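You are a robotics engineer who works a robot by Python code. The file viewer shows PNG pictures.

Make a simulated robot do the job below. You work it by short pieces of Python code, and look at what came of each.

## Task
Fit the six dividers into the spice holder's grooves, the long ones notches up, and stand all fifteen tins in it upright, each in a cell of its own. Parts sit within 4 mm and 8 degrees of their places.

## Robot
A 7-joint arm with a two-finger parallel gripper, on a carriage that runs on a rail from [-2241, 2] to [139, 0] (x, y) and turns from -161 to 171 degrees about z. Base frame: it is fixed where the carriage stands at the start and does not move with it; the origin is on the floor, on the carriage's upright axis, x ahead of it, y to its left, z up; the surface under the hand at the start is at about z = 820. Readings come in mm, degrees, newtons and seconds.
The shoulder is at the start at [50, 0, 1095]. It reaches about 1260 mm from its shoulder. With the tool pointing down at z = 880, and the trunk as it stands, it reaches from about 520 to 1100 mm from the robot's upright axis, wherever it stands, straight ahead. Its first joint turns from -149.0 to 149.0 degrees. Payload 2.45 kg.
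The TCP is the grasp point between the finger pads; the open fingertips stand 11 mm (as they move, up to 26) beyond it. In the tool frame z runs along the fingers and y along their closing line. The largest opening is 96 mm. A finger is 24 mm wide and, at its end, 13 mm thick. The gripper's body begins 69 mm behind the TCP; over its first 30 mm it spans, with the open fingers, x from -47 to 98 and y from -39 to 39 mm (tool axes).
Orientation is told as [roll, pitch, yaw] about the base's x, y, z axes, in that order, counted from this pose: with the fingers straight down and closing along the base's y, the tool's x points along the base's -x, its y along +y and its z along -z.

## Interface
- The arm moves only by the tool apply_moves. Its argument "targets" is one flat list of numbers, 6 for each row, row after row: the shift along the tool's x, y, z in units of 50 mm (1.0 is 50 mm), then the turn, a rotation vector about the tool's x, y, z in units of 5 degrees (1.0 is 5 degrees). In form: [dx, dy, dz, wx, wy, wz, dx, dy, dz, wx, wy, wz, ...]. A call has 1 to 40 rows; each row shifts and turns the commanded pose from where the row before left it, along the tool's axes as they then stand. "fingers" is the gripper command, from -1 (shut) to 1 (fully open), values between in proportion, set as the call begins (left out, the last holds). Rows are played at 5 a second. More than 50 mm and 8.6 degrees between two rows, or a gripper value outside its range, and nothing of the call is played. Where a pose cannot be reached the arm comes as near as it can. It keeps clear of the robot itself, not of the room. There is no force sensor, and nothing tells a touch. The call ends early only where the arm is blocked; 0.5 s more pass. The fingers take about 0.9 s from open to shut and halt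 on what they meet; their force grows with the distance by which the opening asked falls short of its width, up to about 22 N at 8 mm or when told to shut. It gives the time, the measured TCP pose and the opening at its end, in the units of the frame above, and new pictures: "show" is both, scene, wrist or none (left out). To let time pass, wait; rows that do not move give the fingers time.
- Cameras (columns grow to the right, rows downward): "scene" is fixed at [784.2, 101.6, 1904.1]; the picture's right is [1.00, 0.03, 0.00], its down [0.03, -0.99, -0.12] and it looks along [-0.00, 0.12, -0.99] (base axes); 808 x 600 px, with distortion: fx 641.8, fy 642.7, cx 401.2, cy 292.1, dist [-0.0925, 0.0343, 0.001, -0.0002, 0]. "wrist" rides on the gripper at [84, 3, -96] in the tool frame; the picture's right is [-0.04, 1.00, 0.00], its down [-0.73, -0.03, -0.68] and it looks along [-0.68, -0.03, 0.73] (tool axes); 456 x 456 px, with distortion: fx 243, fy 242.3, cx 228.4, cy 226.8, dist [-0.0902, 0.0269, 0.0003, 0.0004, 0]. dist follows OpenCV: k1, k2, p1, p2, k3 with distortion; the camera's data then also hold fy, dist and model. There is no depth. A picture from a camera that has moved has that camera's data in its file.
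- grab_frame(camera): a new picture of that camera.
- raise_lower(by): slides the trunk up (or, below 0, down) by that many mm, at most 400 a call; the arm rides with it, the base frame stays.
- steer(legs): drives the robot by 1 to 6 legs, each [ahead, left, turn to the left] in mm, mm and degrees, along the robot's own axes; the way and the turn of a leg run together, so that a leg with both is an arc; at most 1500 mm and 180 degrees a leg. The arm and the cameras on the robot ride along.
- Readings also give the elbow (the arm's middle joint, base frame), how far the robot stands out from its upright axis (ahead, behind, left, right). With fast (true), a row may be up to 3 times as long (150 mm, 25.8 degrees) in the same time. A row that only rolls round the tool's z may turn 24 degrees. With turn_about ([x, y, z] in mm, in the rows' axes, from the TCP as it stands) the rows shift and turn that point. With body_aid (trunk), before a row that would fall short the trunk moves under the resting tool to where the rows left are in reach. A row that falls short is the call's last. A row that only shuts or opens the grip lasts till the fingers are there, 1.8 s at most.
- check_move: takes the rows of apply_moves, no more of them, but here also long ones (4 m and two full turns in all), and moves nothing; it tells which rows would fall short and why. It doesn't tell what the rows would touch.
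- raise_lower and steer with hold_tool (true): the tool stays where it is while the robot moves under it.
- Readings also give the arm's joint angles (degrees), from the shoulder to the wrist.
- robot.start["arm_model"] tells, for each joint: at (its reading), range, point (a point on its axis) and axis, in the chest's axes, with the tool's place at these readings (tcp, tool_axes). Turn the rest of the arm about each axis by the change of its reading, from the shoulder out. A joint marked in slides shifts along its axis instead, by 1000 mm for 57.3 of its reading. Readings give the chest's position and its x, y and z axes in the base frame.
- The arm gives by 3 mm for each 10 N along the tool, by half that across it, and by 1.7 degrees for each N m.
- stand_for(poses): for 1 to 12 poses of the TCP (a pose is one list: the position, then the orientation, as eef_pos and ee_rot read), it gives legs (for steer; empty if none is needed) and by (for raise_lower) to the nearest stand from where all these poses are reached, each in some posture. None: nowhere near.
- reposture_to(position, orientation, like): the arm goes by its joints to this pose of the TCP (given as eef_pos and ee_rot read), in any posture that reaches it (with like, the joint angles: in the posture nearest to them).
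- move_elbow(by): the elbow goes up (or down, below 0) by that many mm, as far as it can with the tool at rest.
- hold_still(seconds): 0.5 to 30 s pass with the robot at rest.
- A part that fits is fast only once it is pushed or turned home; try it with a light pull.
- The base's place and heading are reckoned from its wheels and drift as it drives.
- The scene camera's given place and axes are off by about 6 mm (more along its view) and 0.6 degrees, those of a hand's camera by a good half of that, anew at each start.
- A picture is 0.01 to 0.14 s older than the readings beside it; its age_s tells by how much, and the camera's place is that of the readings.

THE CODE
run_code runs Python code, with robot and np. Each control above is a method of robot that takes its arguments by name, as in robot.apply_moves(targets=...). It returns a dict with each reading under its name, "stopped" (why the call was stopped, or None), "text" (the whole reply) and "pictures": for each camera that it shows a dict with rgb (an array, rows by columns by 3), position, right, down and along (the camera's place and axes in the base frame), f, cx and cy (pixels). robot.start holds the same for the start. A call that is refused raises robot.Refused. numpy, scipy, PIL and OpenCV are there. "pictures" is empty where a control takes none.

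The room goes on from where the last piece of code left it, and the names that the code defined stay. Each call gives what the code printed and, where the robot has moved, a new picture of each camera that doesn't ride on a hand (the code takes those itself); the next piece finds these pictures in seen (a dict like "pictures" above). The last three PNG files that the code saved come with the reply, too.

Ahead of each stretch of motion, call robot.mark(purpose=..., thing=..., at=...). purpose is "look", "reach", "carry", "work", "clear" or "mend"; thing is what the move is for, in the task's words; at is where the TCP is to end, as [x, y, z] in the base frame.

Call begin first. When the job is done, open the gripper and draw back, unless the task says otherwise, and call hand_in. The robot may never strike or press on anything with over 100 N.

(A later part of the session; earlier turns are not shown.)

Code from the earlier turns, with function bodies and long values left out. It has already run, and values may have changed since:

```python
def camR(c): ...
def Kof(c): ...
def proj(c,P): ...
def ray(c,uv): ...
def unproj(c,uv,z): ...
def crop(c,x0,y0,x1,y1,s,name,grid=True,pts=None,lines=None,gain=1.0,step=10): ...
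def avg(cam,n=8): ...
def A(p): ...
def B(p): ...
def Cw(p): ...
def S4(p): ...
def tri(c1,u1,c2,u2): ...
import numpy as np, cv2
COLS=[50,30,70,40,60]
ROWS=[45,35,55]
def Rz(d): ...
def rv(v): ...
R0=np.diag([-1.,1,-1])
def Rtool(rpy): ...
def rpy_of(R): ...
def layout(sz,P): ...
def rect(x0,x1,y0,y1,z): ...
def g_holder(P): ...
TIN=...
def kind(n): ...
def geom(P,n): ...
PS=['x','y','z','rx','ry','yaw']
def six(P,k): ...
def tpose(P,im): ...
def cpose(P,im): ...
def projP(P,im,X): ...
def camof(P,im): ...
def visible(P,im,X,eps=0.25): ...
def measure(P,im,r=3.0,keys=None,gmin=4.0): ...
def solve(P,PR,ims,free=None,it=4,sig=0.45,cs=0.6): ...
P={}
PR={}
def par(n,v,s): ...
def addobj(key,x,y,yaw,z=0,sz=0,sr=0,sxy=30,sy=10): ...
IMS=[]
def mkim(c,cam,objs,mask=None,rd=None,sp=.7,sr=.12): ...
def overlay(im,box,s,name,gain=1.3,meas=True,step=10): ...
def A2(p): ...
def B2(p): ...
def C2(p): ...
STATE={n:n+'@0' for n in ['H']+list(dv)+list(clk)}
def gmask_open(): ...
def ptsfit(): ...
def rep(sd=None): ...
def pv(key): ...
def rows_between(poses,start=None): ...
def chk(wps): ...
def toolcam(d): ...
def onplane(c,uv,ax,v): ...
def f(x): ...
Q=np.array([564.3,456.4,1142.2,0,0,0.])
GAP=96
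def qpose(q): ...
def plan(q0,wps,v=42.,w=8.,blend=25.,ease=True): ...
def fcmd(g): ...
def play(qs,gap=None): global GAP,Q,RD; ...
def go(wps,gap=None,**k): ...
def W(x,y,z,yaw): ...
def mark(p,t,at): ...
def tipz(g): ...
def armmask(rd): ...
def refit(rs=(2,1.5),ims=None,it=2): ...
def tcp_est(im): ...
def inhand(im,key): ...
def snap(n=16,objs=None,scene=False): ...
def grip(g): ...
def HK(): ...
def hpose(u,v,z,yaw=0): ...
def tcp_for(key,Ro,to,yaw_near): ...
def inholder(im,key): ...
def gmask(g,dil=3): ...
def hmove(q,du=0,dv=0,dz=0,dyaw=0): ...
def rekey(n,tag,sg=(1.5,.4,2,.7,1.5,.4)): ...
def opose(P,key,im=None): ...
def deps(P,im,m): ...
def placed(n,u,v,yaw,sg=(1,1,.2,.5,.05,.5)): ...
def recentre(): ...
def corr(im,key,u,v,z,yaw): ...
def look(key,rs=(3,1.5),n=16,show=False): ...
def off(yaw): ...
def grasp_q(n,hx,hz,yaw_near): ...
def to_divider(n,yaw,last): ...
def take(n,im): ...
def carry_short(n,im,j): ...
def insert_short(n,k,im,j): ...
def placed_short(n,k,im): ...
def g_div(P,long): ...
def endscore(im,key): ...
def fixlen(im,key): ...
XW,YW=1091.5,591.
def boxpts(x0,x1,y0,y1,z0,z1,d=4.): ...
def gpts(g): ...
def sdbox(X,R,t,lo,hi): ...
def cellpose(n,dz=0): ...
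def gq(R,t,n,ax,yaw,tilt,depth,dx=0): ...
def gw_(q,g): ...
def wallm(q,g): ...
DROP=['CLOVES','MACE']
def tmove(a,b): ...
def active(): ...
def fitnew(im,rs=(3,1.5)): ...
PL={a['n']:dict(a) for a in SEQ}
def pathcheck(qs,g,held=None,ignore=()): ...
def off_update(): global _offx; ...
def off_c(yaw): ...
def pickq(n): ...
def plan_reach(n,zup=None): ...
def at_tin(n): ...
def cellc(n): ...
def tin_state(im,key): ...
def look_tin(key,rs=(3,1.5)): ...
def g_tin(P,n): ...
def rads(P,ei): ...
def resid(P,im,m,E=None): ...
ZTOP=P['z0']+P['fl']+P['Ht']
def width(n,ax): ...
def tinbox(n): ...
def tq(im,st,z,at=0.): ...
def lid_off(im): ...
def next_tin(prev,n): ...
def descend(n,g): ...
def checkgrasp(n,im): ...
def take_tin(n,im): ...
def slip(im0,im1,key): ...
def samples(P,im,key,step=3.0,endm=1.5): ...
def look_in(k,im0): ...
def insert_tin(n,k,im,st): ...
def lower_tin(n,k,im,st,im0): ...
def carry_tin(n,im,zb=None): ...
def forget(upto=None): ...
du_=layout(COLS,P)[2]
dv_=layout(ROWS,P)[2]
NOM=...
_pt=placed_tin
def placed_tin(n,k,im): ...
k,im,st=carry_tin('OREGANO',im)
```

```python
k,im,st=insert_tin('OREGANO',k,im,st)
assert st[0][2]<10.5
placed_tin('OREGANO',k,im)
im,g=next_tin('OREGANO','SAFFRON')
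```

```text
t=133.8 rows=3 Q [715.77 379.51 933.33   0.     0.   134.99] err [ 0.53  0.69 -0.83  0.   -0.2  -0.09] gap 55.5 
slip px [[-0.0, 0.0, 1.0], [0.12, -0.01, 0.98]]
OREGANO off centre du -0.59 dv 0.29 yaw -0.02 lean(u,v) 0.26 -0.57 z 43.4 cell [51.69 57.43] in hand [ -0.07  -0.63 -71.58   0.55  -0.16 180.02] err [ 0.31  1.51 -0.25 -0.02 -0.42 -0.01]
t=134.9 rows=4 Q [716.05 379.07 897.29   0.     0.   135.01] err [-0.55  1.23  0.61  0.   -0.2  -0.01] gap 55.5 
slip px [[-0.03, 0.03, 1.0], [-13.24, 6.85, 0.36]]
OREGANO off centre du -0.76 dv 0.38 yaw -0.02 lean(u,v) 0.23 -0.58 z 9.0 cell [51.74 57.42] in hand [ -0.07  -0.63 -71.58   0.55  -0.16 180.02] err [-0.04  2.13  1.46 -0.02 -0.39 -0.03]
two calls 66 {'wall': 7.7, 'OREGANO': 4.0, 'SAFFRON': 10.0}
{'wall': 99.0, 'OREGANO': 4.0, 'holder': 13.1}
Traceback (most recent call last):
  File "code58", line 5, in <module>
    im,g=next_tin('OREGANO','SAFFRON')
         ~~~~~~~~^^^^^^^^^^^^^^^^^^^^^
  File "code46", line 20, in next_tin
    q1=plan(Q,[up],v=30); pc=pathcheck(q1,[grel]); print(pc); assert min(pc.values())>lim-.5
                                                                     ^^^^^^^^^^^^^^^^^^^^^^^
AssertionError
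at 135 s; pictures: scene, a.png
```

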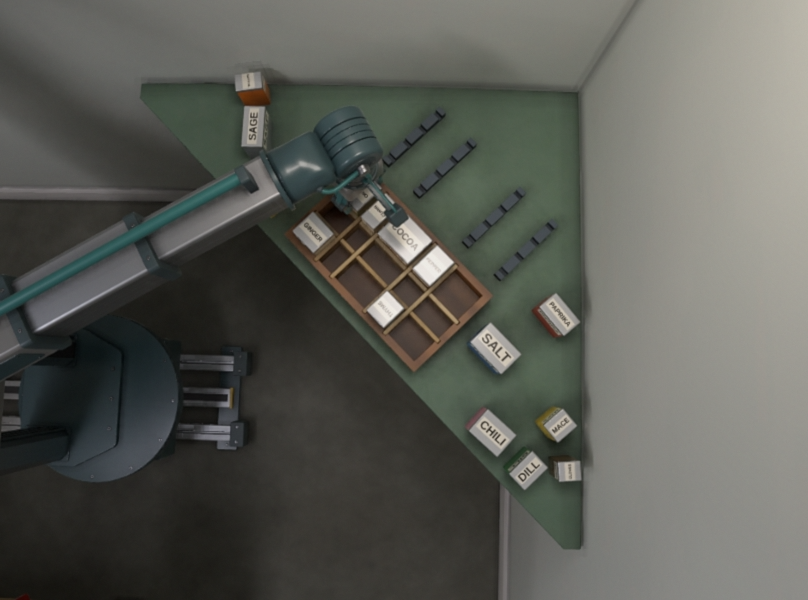

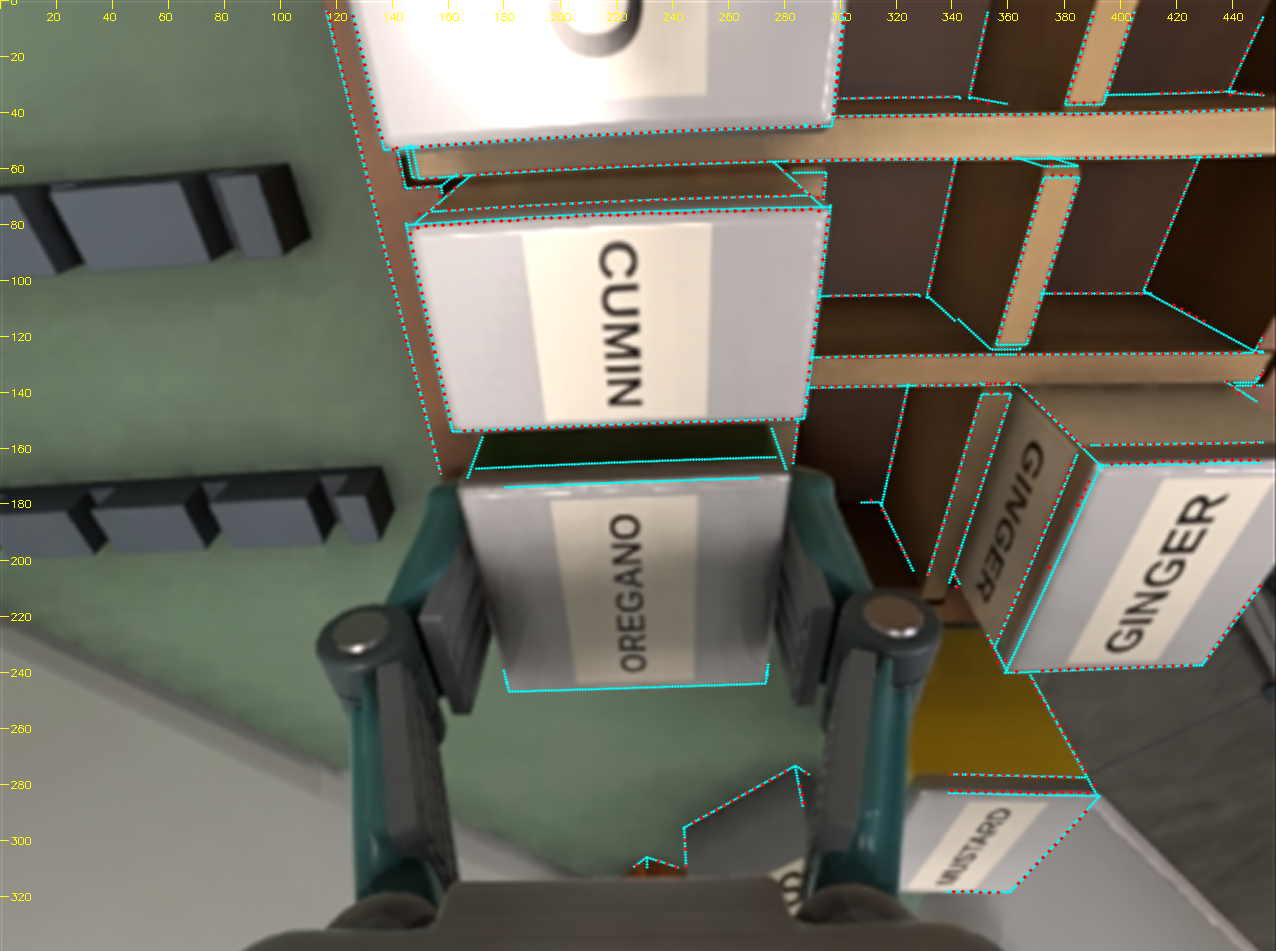

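```python
def next_tin(prev,n):
    a=PL[n]; w=width(n,a['ax']); wp=width(prev,PL[prev]['ax']); grel=wp+11; gn=w+(14 if n=='SAFFRON' else 16); off_update()
    g=pickq(n); nearwall=wallm(g+off_c(g[5]),gn)<16
    up=Q.copy(); up[2]+=max(ZTOP+15-gw_(Q,wp)[:,2].min(),15); ov=g.copy(); ov[2]+=ZTOP+15-gw_(g,gn)[:,2].min()
    if nearwall:
        X=gw_(g,gn); ax=0 if XW-X[:,0].max()<YW-X[:,1].max() else 1; ov[ax]-=9; end=ov.copy(); end[2]-=13; end[ax]+=3
    else: end=g
    g1=max(grel,gn); qs=plan(Q,[up,ov,end],v=40,blend=[14,14]); full=np.vstack([qs,plan(qs[-1],[g])]) if nearwall else qs
    def good(pc):
        return all(v>(7 if k_=='wall' else 3 if k_==prev else 4.5 if k_ in (n,'holder') else 6 if '@0' in STATE[k_] else (0.5 if prev in DROP else 4)) for k_,v in pc.items())
    pc=pathcheck(full,[g1]); ok=g1<=w+32 and good(pc)
    print('one call' if ok else 'two calls',round(g1),pc)
    if ok:
        mark('clear',prev.lower()+' tin',up); play([Q],g1); mark('reach',n.lower()+' tin',g); play(qs)
    else:
        q1=plan(Q,[up],v=30); pc=pathcheck(q1,[grel]); print(pc); assert good(pc)
        mark('clear',prev.lower()+' tin',up); play(np.vstack([Q,q1]),grel)
        qs=plan(Q,[ov,end],v=40,blend=[14]); pc=pathcheck(qs,[gn]); print(pc); assert good(pc)
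        pc=pathcheck(qs[:4],[gn,grel]); assert good(pc)
        mark('reach',n.lower()+' tin',g); play(qs,gn)
    im=at_tin(n)
    if nearwall:
        g=pickq(n); g=g+off_c(g[5])-lid_off(im); so=RD['stands out']; X=gw_(tcp_est(im),GAP)
        print('stands out',so[0],so[2],'model',X[:,0].max().round(1),X[:,1].max().round(1),'wall margin at grip',wallm(g+lid_off(im),GAP))
    return im,(g if nearwall else None)
im,g=next_tin('OREGANO','SAFFRON')
```

```text
one call 66 {'wall': 7.7, 'OREGANO': 4.0, 'SAFFRON': 10.0}
t=135.7 rows=1 Q [716.05 379.07 897.29   0.     0.   135.01] err [ 0.55  0.93 -0.99  0.   -0.2  -0.11] gap 65.1 
t=138.3 rows=10 Q [526.09 549.65 924.56   0.   -22.    99.17] err [ 0.21  2.55 -1.16 -0.1  -0.1   0.03] gap 65.1 
SAFFRON in hand [ -25.73    0.19 -104.03    0.    -22.02  179.91] err [ 0.65  0.82 -0.35 -0.03 -0.02  0.22]
stands out 593.0 578.0 model 594.9 576.8 wall margin at grip 7.2571818329338385
at 138 s; pictures: scene, c.png
```

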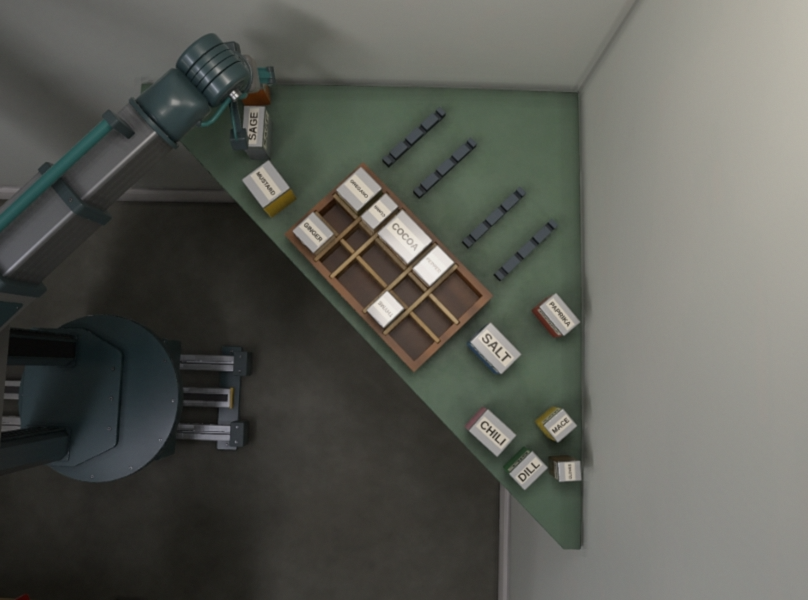

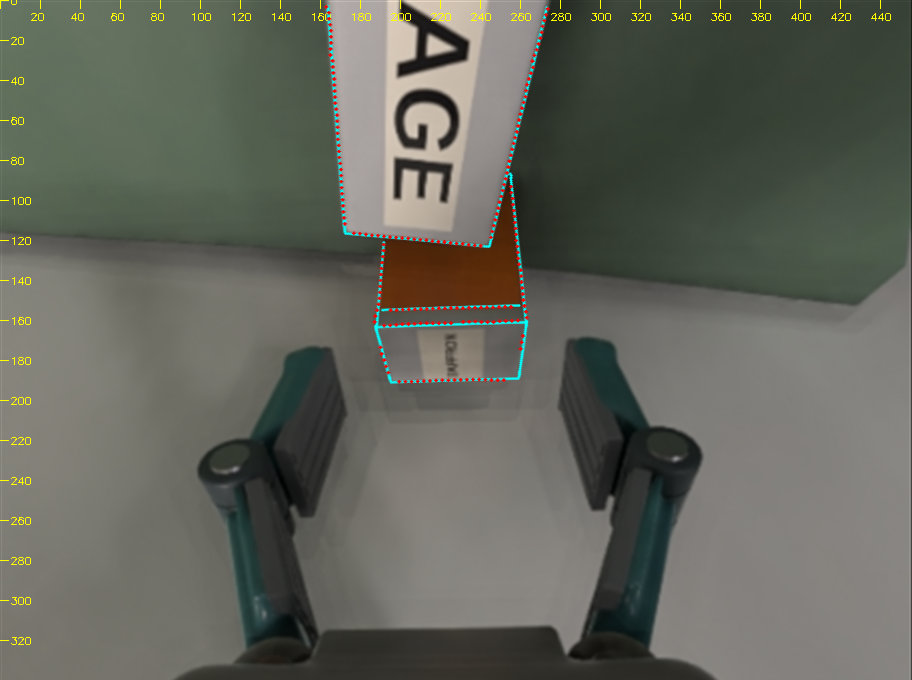

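```python
im=descend('SAFFRON',g); checkgrasp('SAFFRON',im); print(RD['stands out'])
k,im,st=carry_tin('SAFFRON',im)
```

```text
t=139.4 rows=3 Q [524.79 556.62 894.18   0.   -22.    99.3 ] err [ 0.11  0.28 -0.48 -0.1  -0.2  -0.1 ] gap 65.1 
SAFFRON in hand [ -21.26   -0.4   -74.      0.01  -22.09 -179.81] err [ 0.33  0.93  0.5   0.09 -0.09 -0.01]
[592.0, 2451.0, 584.0, 218.0]
t=140.5 rows=1 Q [524.79 556.62 894.18   0.   -22.    99.3 ] err [ 0.21  0.18 -0.48 -0.1  -0.1  -0.1 ] gap 45.0 
{'wall': 5.3, 'holder': 4.4, 'GINGER': 6.1}
t=143.8 rows=14 Q [686.18 267.26 946.85   0.   -22.   134.95] err [ 0.92  1.64 -1.65  0.   -0.1   0.05] gap 45.0 
slip since grip [[0.08, -0.11, 0.52], [8.35, -0.74, 0.68]]
SAFFRON off centre du 2.00 dv 0.80 yaw 0.11 lean(u,v) 0.04 0.06 z 50.8 cell [32.42 46.89] in hand [ -20.16   -0.6   -74.01    0.11  -22.19 -179.95] err [ 1.47  1.18 -1.74  0.19 -0.22  0.09]
at 144 s; pictures: scene, c.png, a.png
```

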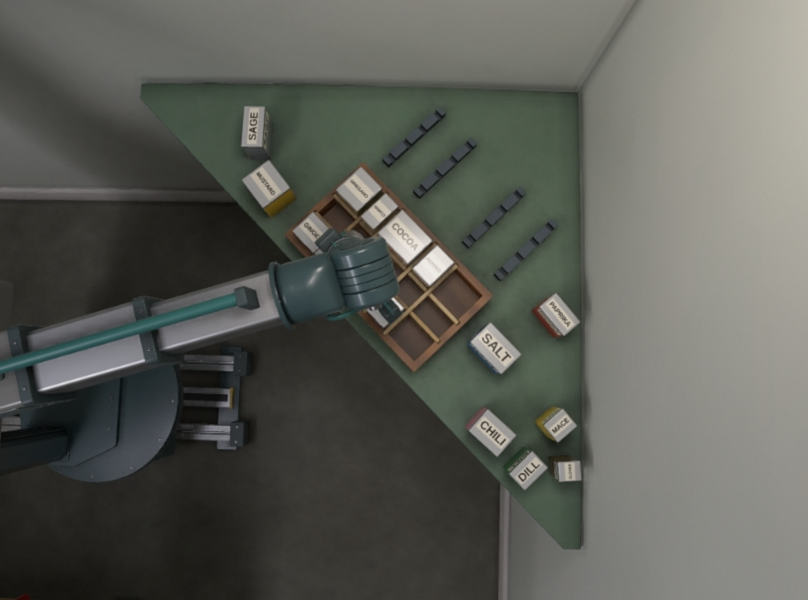

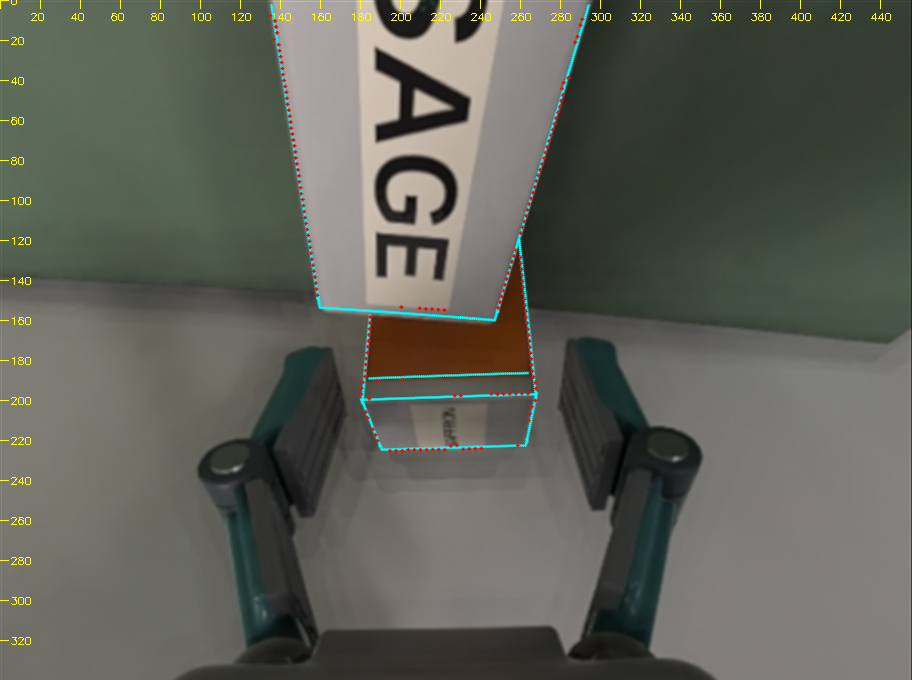

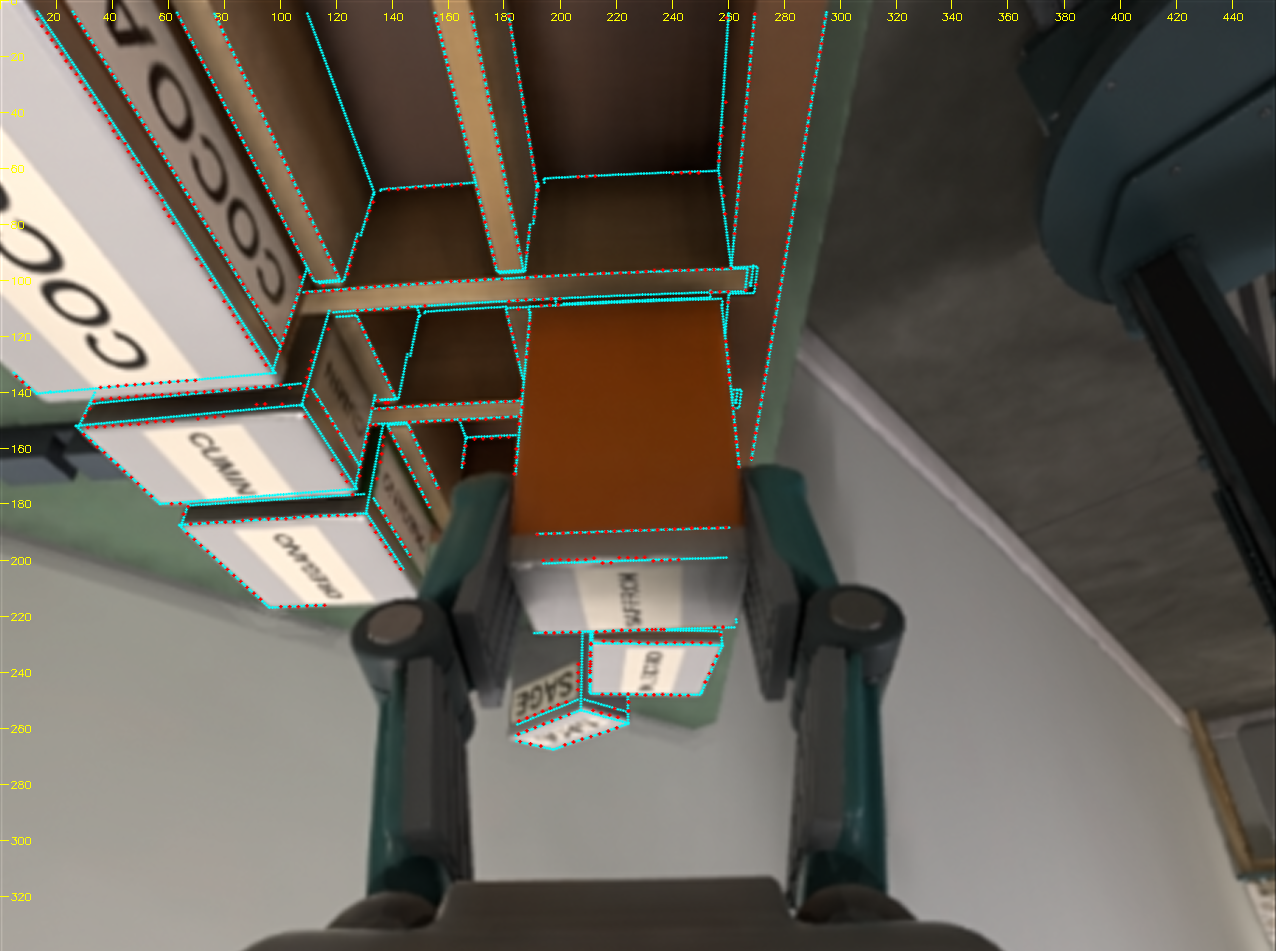

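```python
go([tq(im,st,P['Hh']+2.8)],v=10); im,st=look_tin(k)
overlay(im,(160,85,290,240),8,'b.png',gain=1.6);
```

```text
t=144.4 rows=1 Q [684.2  268.11 946.66   0.   -22.   134.83] err [ 0.9  -0.41 -0.86 -0.1  -0.1   0.17] gap 45.0 
SAFFRON off centre du 0.20 dv -0.07 yaw 0.13 lean(u,v) 0.02 0.00 z 51.5 cell [32.51 46.88] in hand [ -20.33   -0.56  -73.82    0.03  -22.21 -179.94] err [ 1.38  0.98 -1.04  0.06 -0.22  0.24]
at 144 s; pictures: scene, a.png, b.png
```

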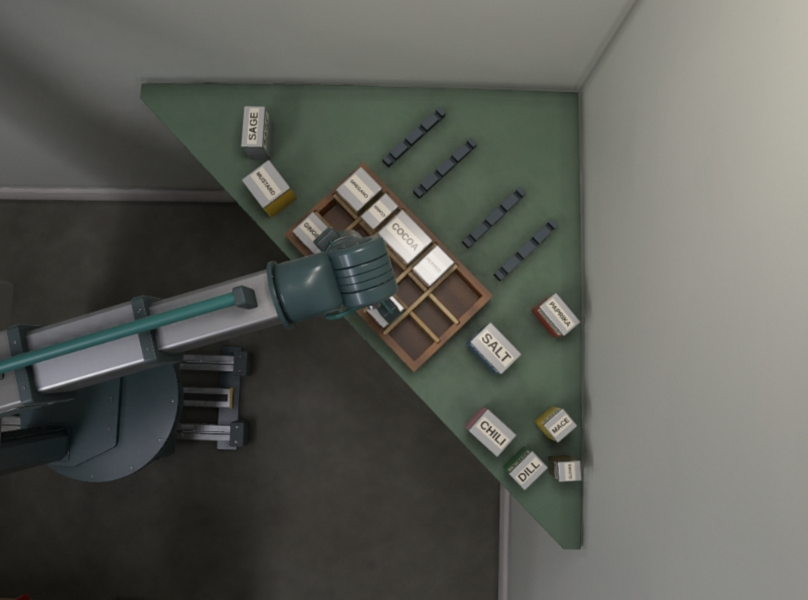

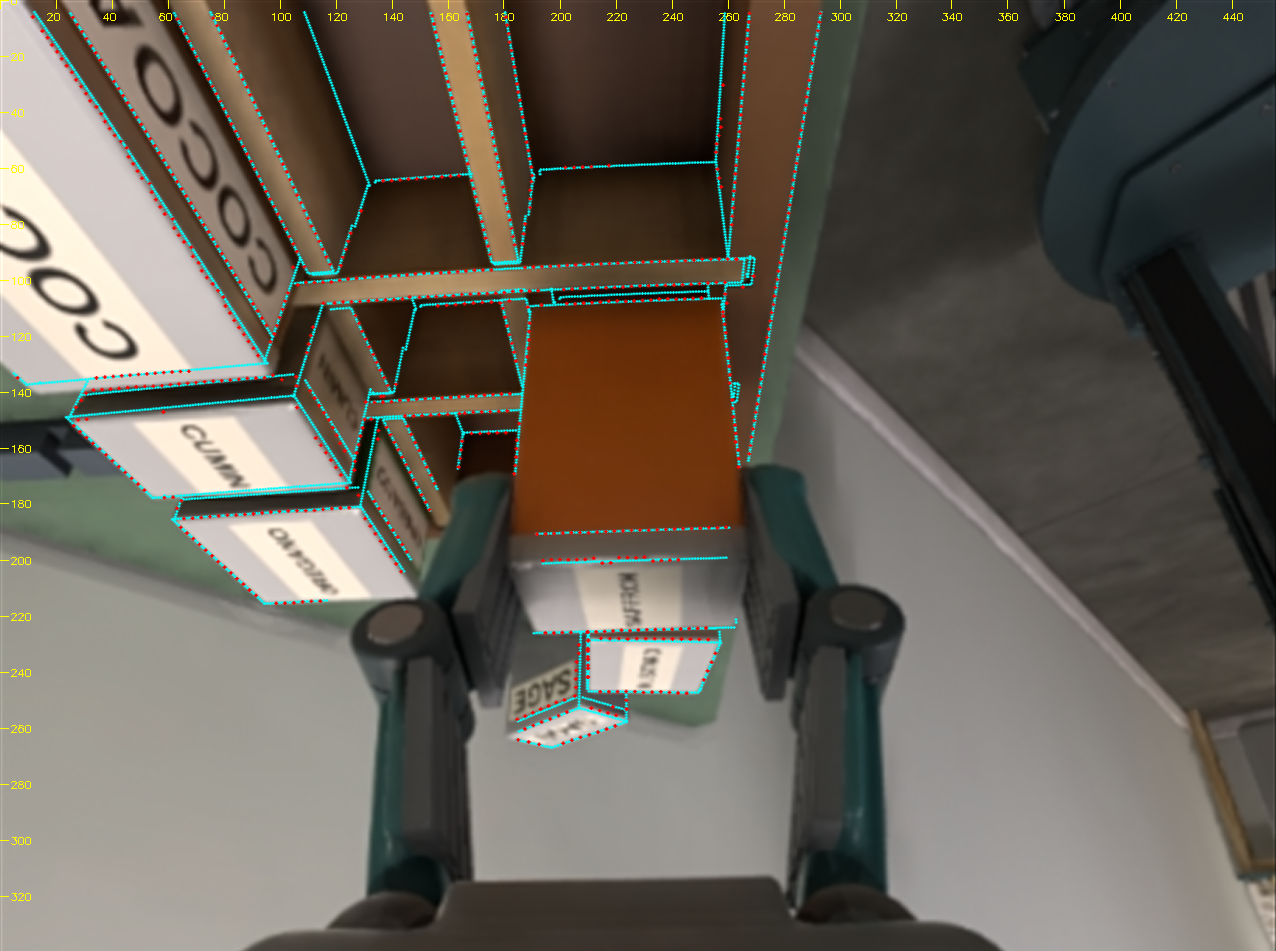

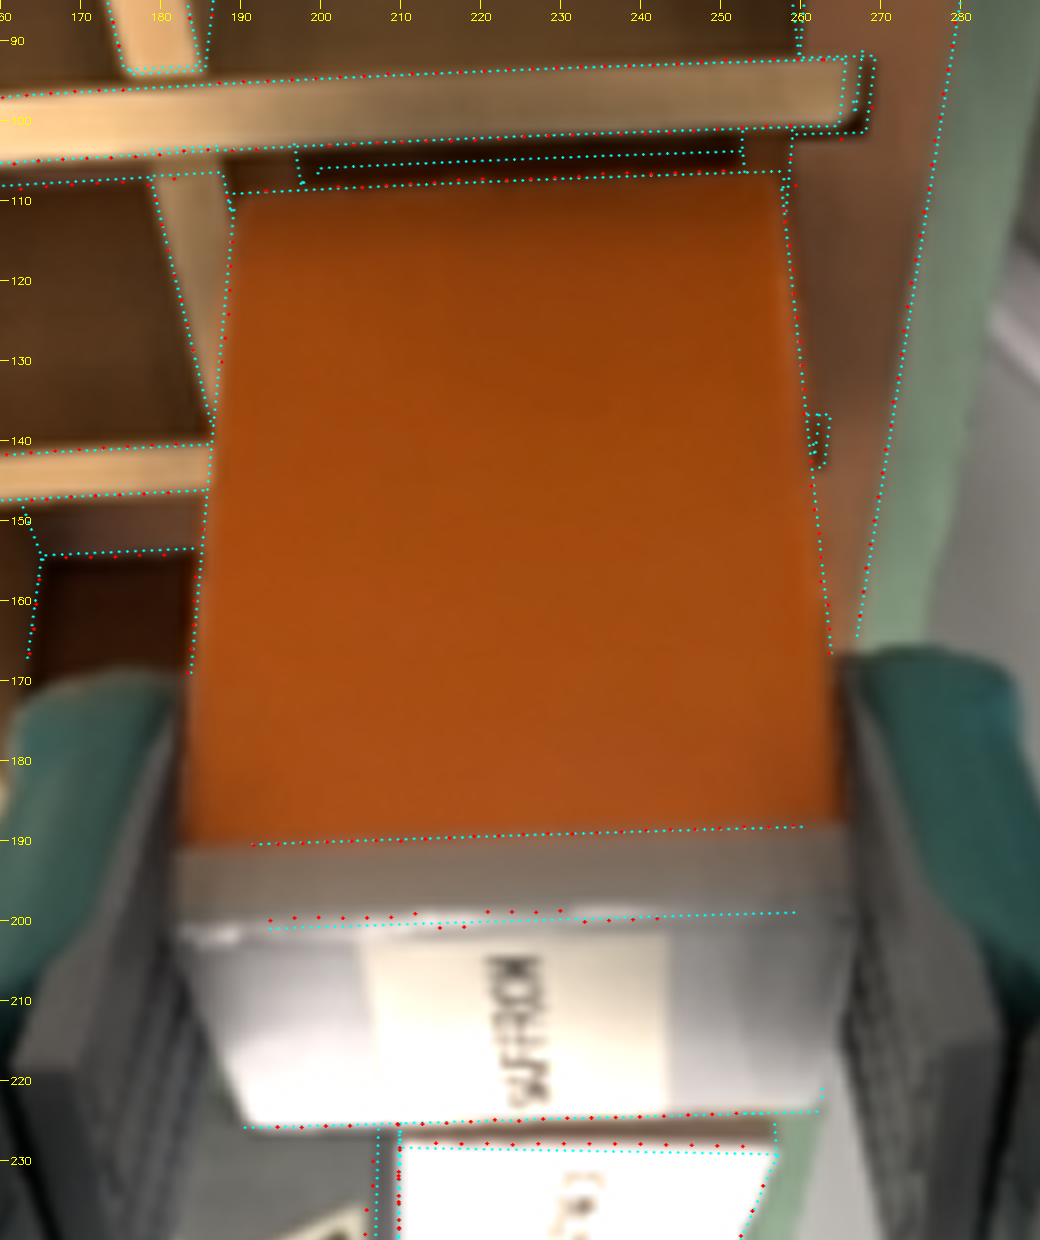

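```python
for n,key in STATE.items():
    if '@in' in key and n in TIN: print(n,pv(key)-np.r_[cellc(n)[0],0,0,0,0])
crop(im['rgb'],180,215,280,275,12,'a.png',gain=.9)
S2=avg('scene',6); crop(S2,280,160,400,270,9,'b.png',gain=1.1);
```

```text
PEPPER [ -0.78   0.34  -0.33   0.02  -0.3  180.23]
THYME [  -0.04   -0.76    0.89    0.91    0.35 -179.58]
OREGANO [-0.05  0.05  0.84  0.86  0.4   0.33]
GINGER [ 2.21  0.97  1.37  0.52 -0.5   0.13]
COCOA [ 1.92  0.23 -0.06  0.67  0.76  0.45]
CUMIN [ 1.24 -2.14  1.49  0.68  1.42  1.14]
at 144 s; pictures: a.png, b.png
```

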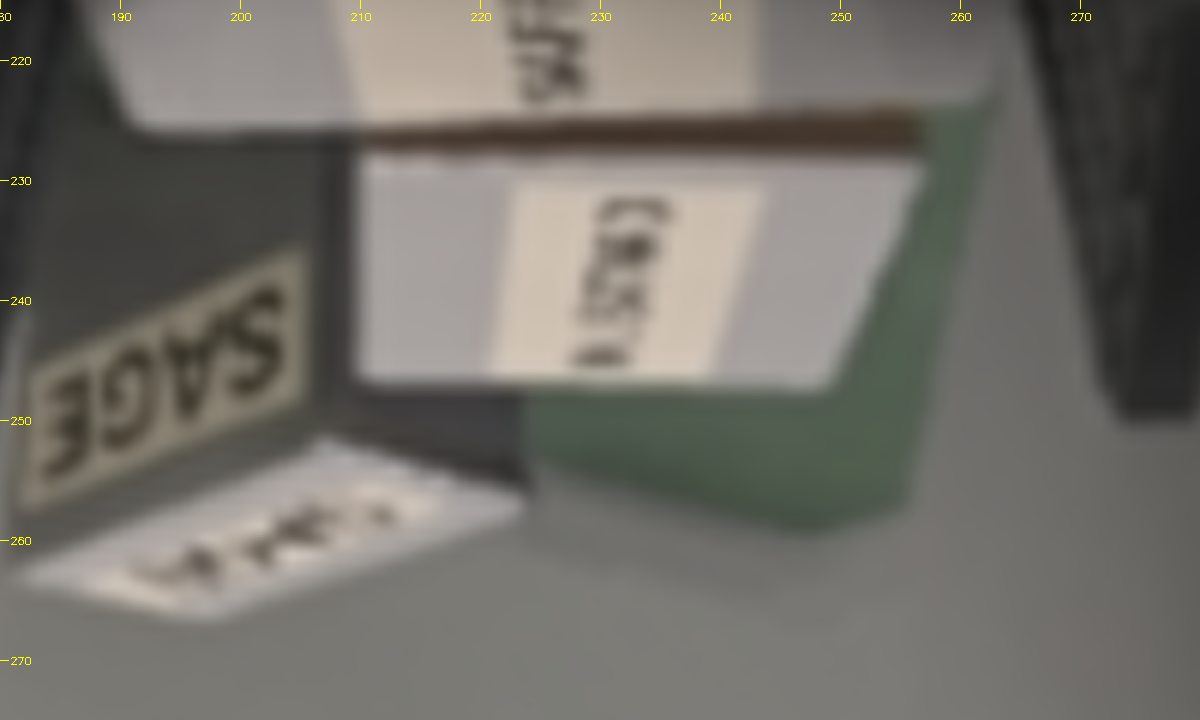

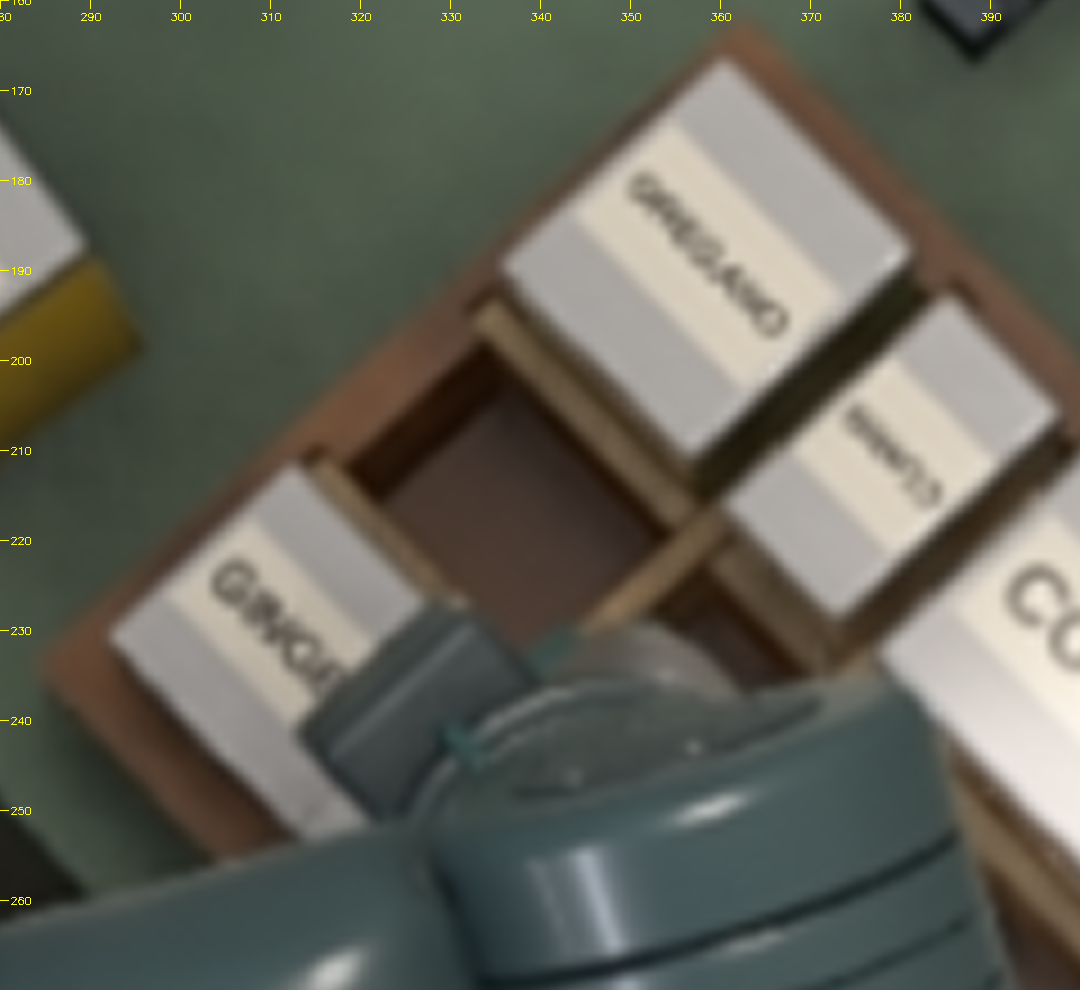

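```python
_fg=forget
def forget(upto=None):
    _fg(upto)
    for n,key in STATE.items():
        if '@in' in key and n in TIN:
            c=cellc(n)[0]; v=pv(key); y=round(v[5]/180)*180
            for s,x,g_ in zip(PS,[c[0],c[1],0,0,0,y],(.7,.7,.5,.4,.4,.7)): par(key+'.'+s,x,g_)
k,im,st=insert_tin('SAFFRON',k,im,st)
assert st[0][2]<10.5
placed_tin('SAFFRON',k,im)
im,g=next_tin('SAFFRON','MUSTARD')
```

```text
t=145.5 rows=3 Q [684.11 268.3  938.54   0.   -22.   134.7 ] err [ 0.59  0.7  -0.74  0.   -0.1   0.3 ] gap 45.0 
slip px [[0.03, 0.3, 0.83], [8.17, -0.24, 0.92]]
SAFFRON off centre du 0.03 dv 0.00 yaw 0.14 lean(u,v) 0.04 -0.02 z 43.4 cell [32.5 46.9] in hand [ -20.33   -0.56  -73.82    0.03  -22.21 -179.94] err [ 1.41  0.91 -0.96  0.03 -0.25  0.39]
t=146.7 rows=4 Q [684.08 268.33 902.44   0.   -22.   134.57] err [ 0.82  0.87  0.36 -0.1  -0.1  -0.07] gap 45.0 
slip px [[0.17, 0.24, 0.91], [-11.28, 0.59, 0.83]]
SAFFRON off centre du -0.09 dv 0.12 yaw -0.35 lean(u,v) 0.09 -0.02 z 9.1 cell [32.47 46.92] in hand [ -20.33   -0.56  -73.82    0.03  -22.21 -179.94] err [ 1.46  0.93  0.79  0.03 -0.3   0.04]
one call 71 {'wall': 99.0, 'SAFFRON': 11.7, 'MUSTARD': 7.9}
t=147.4 rows=1 Q [684.08 268.33 902.44   0.   -22.   134.57] err [ 1.72  1.97 -0.84 -0.1  -0.1  -0.07] gap 71.5 
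t=149.6 rows=8 Q [563.85 388.38 890.06   0.     0.   129.26] err [ 0.55 -1.28 -1.76  0.   -0.1  -0.06] gap 71.5 
MUSTARD in hand [   1.19   -0.4   -70.01   -0.13   -0.22 -179.94] err [ 0.63 -0.33 -1.94 -0.13 -0.22 -0.07]
at 150 s; pictures: scene, a.png, c.png
```

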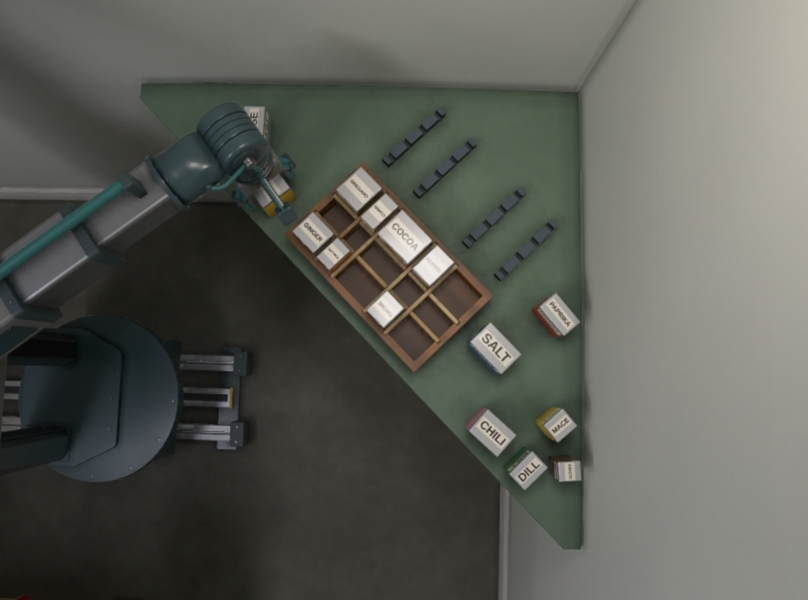

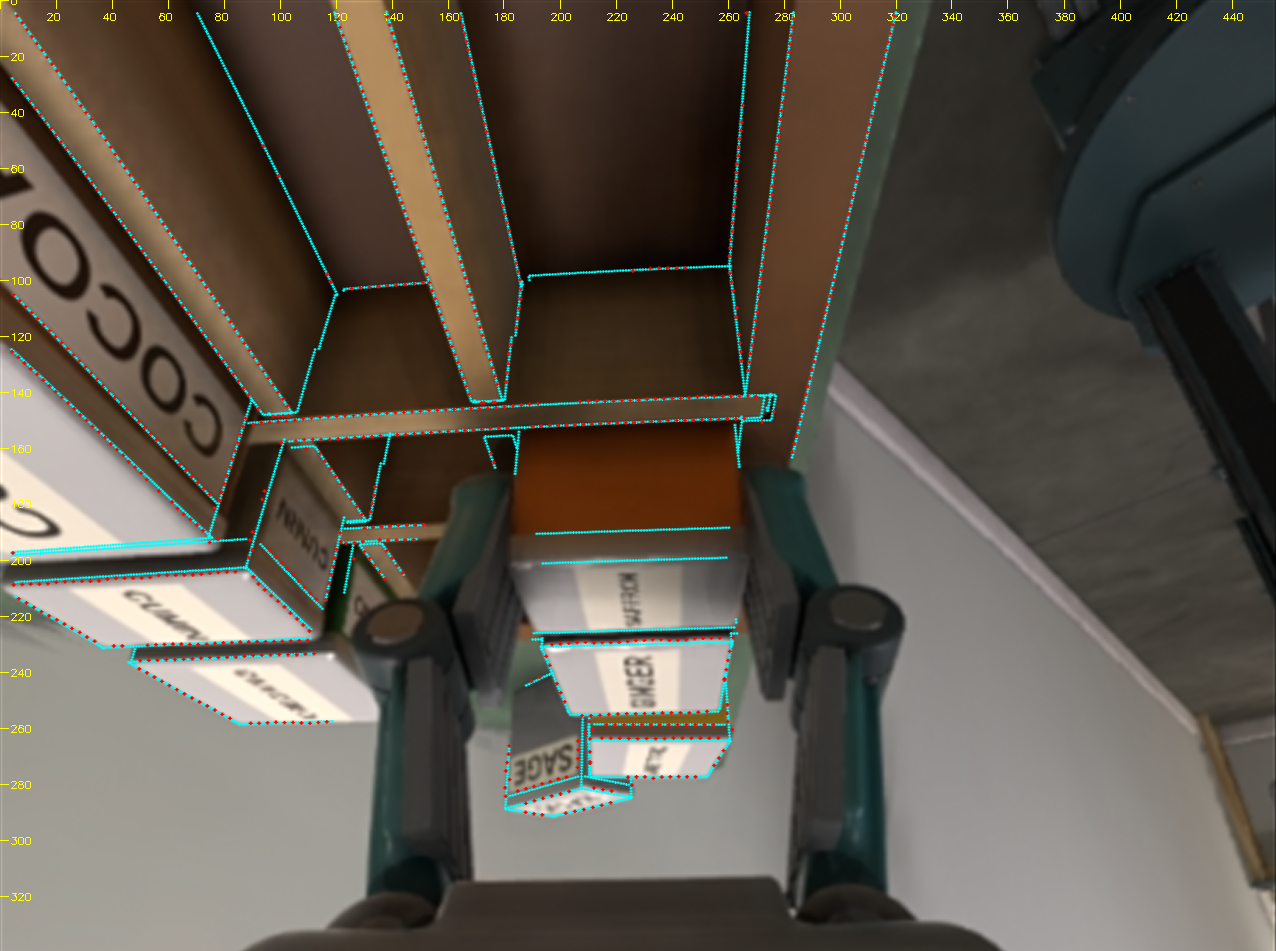

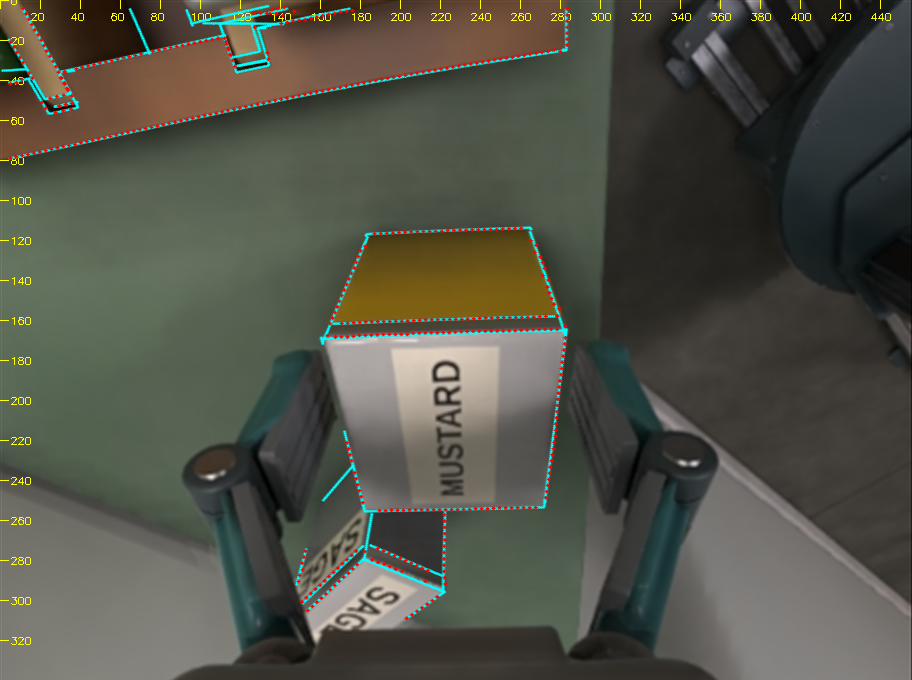

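```python
checkgrasp('MUSTARD',im)
k,im,st=carry_tin('MUSTARD',im)
```

```text
t=150.6 rows=1 Q [563.85 388.38 890.06   0.     0.   129.26] err [ 0.55 -1.28 -1.76  0.   -0.1  -0.06] gap 55.4 
{'wall': 99.0, 'holder': 4.3, 'PEPPER': 7.3}
t=154.1 rows=15 Q [877.04 219.3  940.12   0.     0.   135.08] err [ 0.86  2.1  -0.32 -0.1  -0.3   0.22] gap 55.4 
slip since grip [[0.01, -0.03, 0.99], [-7.7, 0.05, 0.98]]
MUSTARD off centre du -1.13 dv 1.45 yaw 0.04 lean(u,v) 0.01 -0.52 z 51.5 cell [61.85 57.39] in hand [   1.01   -0.61  -69.92    0.43   -0.28 -180.17] err [ 0.45  1.98 -0.54 -0.09 -0.29  0.14]
at 154 s; pictures: scene, a.png
```

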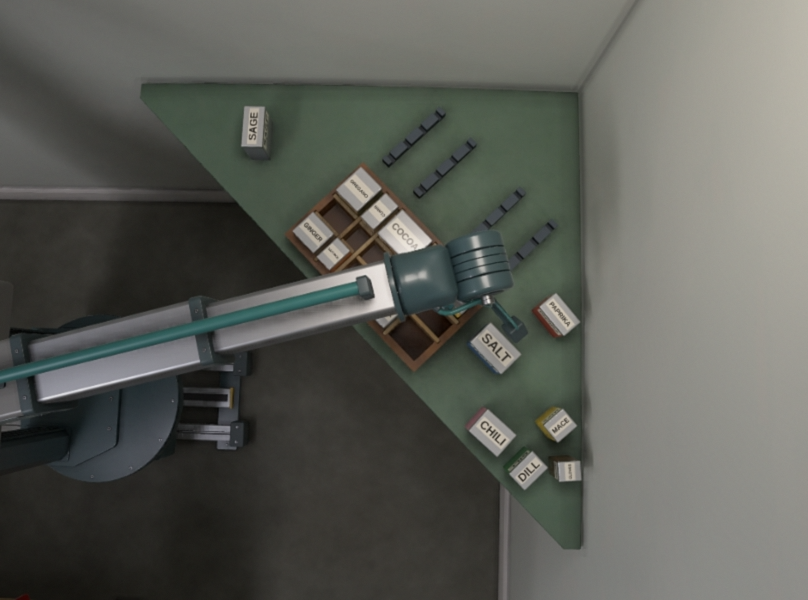

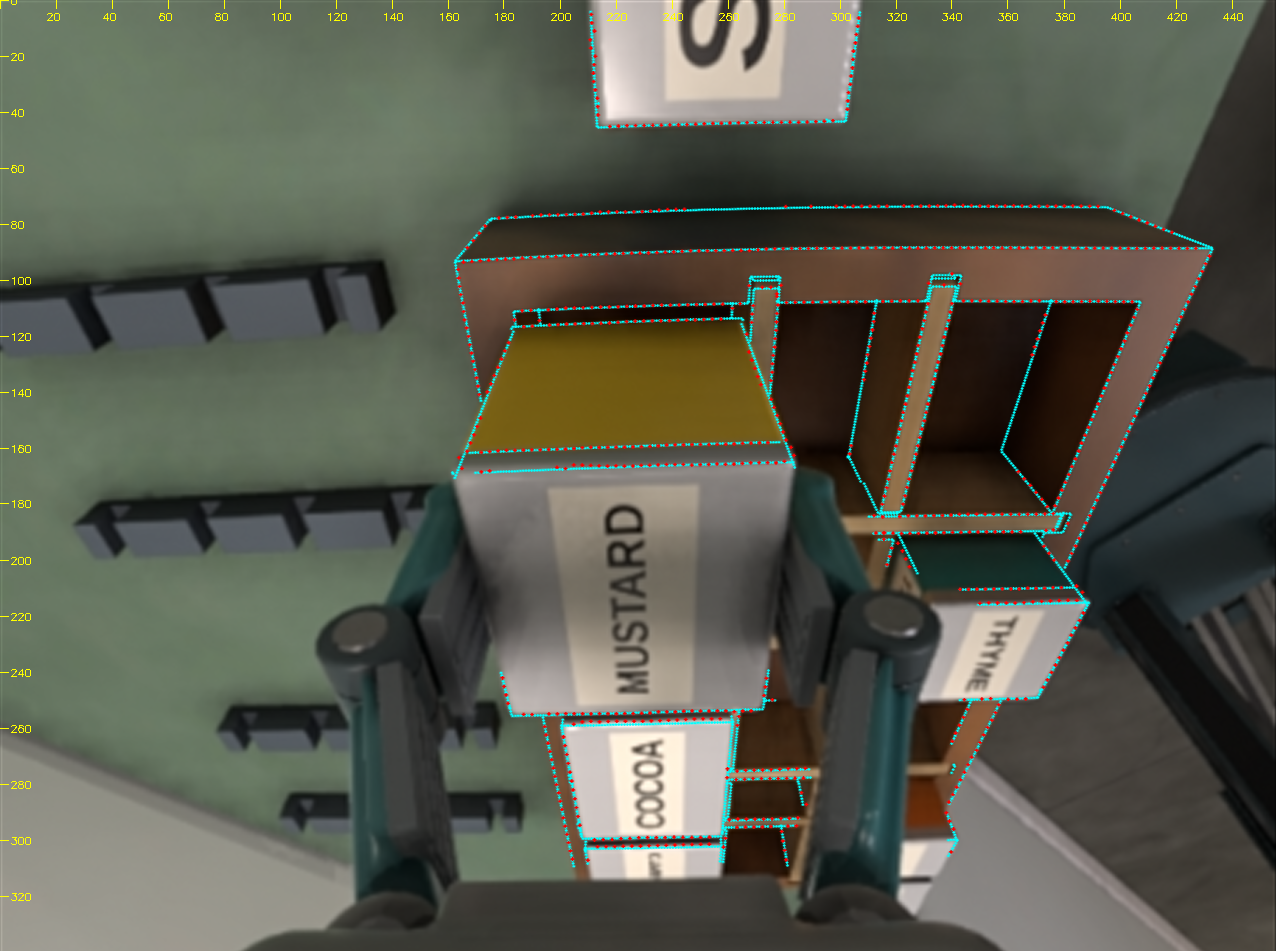

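```python
_sl=slip
def slip(a,b,key):
    s=_sl(a,b,key); s[1,0]=0; return s
k,im,st=insert_tin('MUSTARD',k,im,st)
assert st[0][2]<10.5
placed_tin('MUSTARD',k,im)
im,g=next_tin('MUSTARD','SALT'); checkgrasp('SALT',im)
k,im,st=carry_tin('SALT',im)
```

```text
t=155.2 rows=3 Q [876.81 217.48 931.93   0.     0.   135.04] err [ 0.99  1.92 -0.93 -0.1  -0.3   0.26] gap 55.4 
slip px [[-0.0, -0.01, 1.0], [0.0, 0.01, 0.99]]
MUSTARD off centre du -0.36 dv -0.42 yaw 0.04 lean(u,v) -0.06 -0.54 z 43.2 cell [61.86 57.39] in hand [   1.01   -0.6   -69.92    0.43   -0.28 -180.17] err [-0.18  1.99 -0.71 -0.11 -0.22  0.18]
t=156.2 rows=4 Q [877.49 217.63 896.08   0.     0.   135.  ] err [ 0.31  1.37  1.12 -0.1  -0.2   0.3 ] gap 55.4 
slip px [[-0.06, 0.05, 1.0], [0.0, 0.21, 0.85]]
MUSTARD off centre du -0.16 dv 0.09 yaw 0.04 lean(u,v) -0.11 -0.59 z 9.3 cell [61.82 57.36] in hand [   1.01   -0.6   -69.92    0.43   -0.28 -180.17] err [-0.43  2.06  1.25 -0.16 -0.17  0.22]
one call 66 {'wall': 64.6, 'SALT': 10.4, 'MUSTARD': 4.6, 'holder': 14.1}
t=157.0 rows=1 Q [877.49 217.63 896.08   0.     0.   135.  ] err [ 0.31  1.07 -0.78 -0.1  -0.3   0.3 ] gap 65.6 
t=159.1 rows=7 Q [937.82 133.34 891.47   0.     0.   134.91] err [ 2.18  1.46 -2.37 -0.1  -0.3   0.39] gap 65.6 
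SALT in hand [  0.55   0.94 -71.82  -0.06  -0.11 179.81] err [ 1.18  1.44 -1.54 -0.06 -0.11  0.19]
t=160.4 rows=1 Q [937.82 133.34 891.47   0.     0.   134.91] err [ 2.28  1.46 -2.37 -0.1  -0.2  -0.01] gap 44.9 
{'wall': 64.5, 'THYME': 7.2, 'holder': 4.5, 'SAFFRON': 8.0}
t=163.4 rows=12 Q [720.77 232.74 942.23   0.     0.   134.94] err [ 2.73  0.66 -1.73 -0.1  -0.2  -0.04] gap 44.9 
slip since grip [[-0.01, -0.01, 1.0], [0.0, -0.02, 0.8]]
SALT off centre du 0.97 dv 1.53 yaw -0.11 lean(u,v) 0.21 0.09 z 51.0 cell [71.47 46.94] in hand [  0.85  -0.32 -71.77  -0.07  -0.04 180.05] err [ 1.92  1.8  -1.38  0.02 -0.25 -0.08]
at 163 s; pictures: scene, c.png, a.png
```

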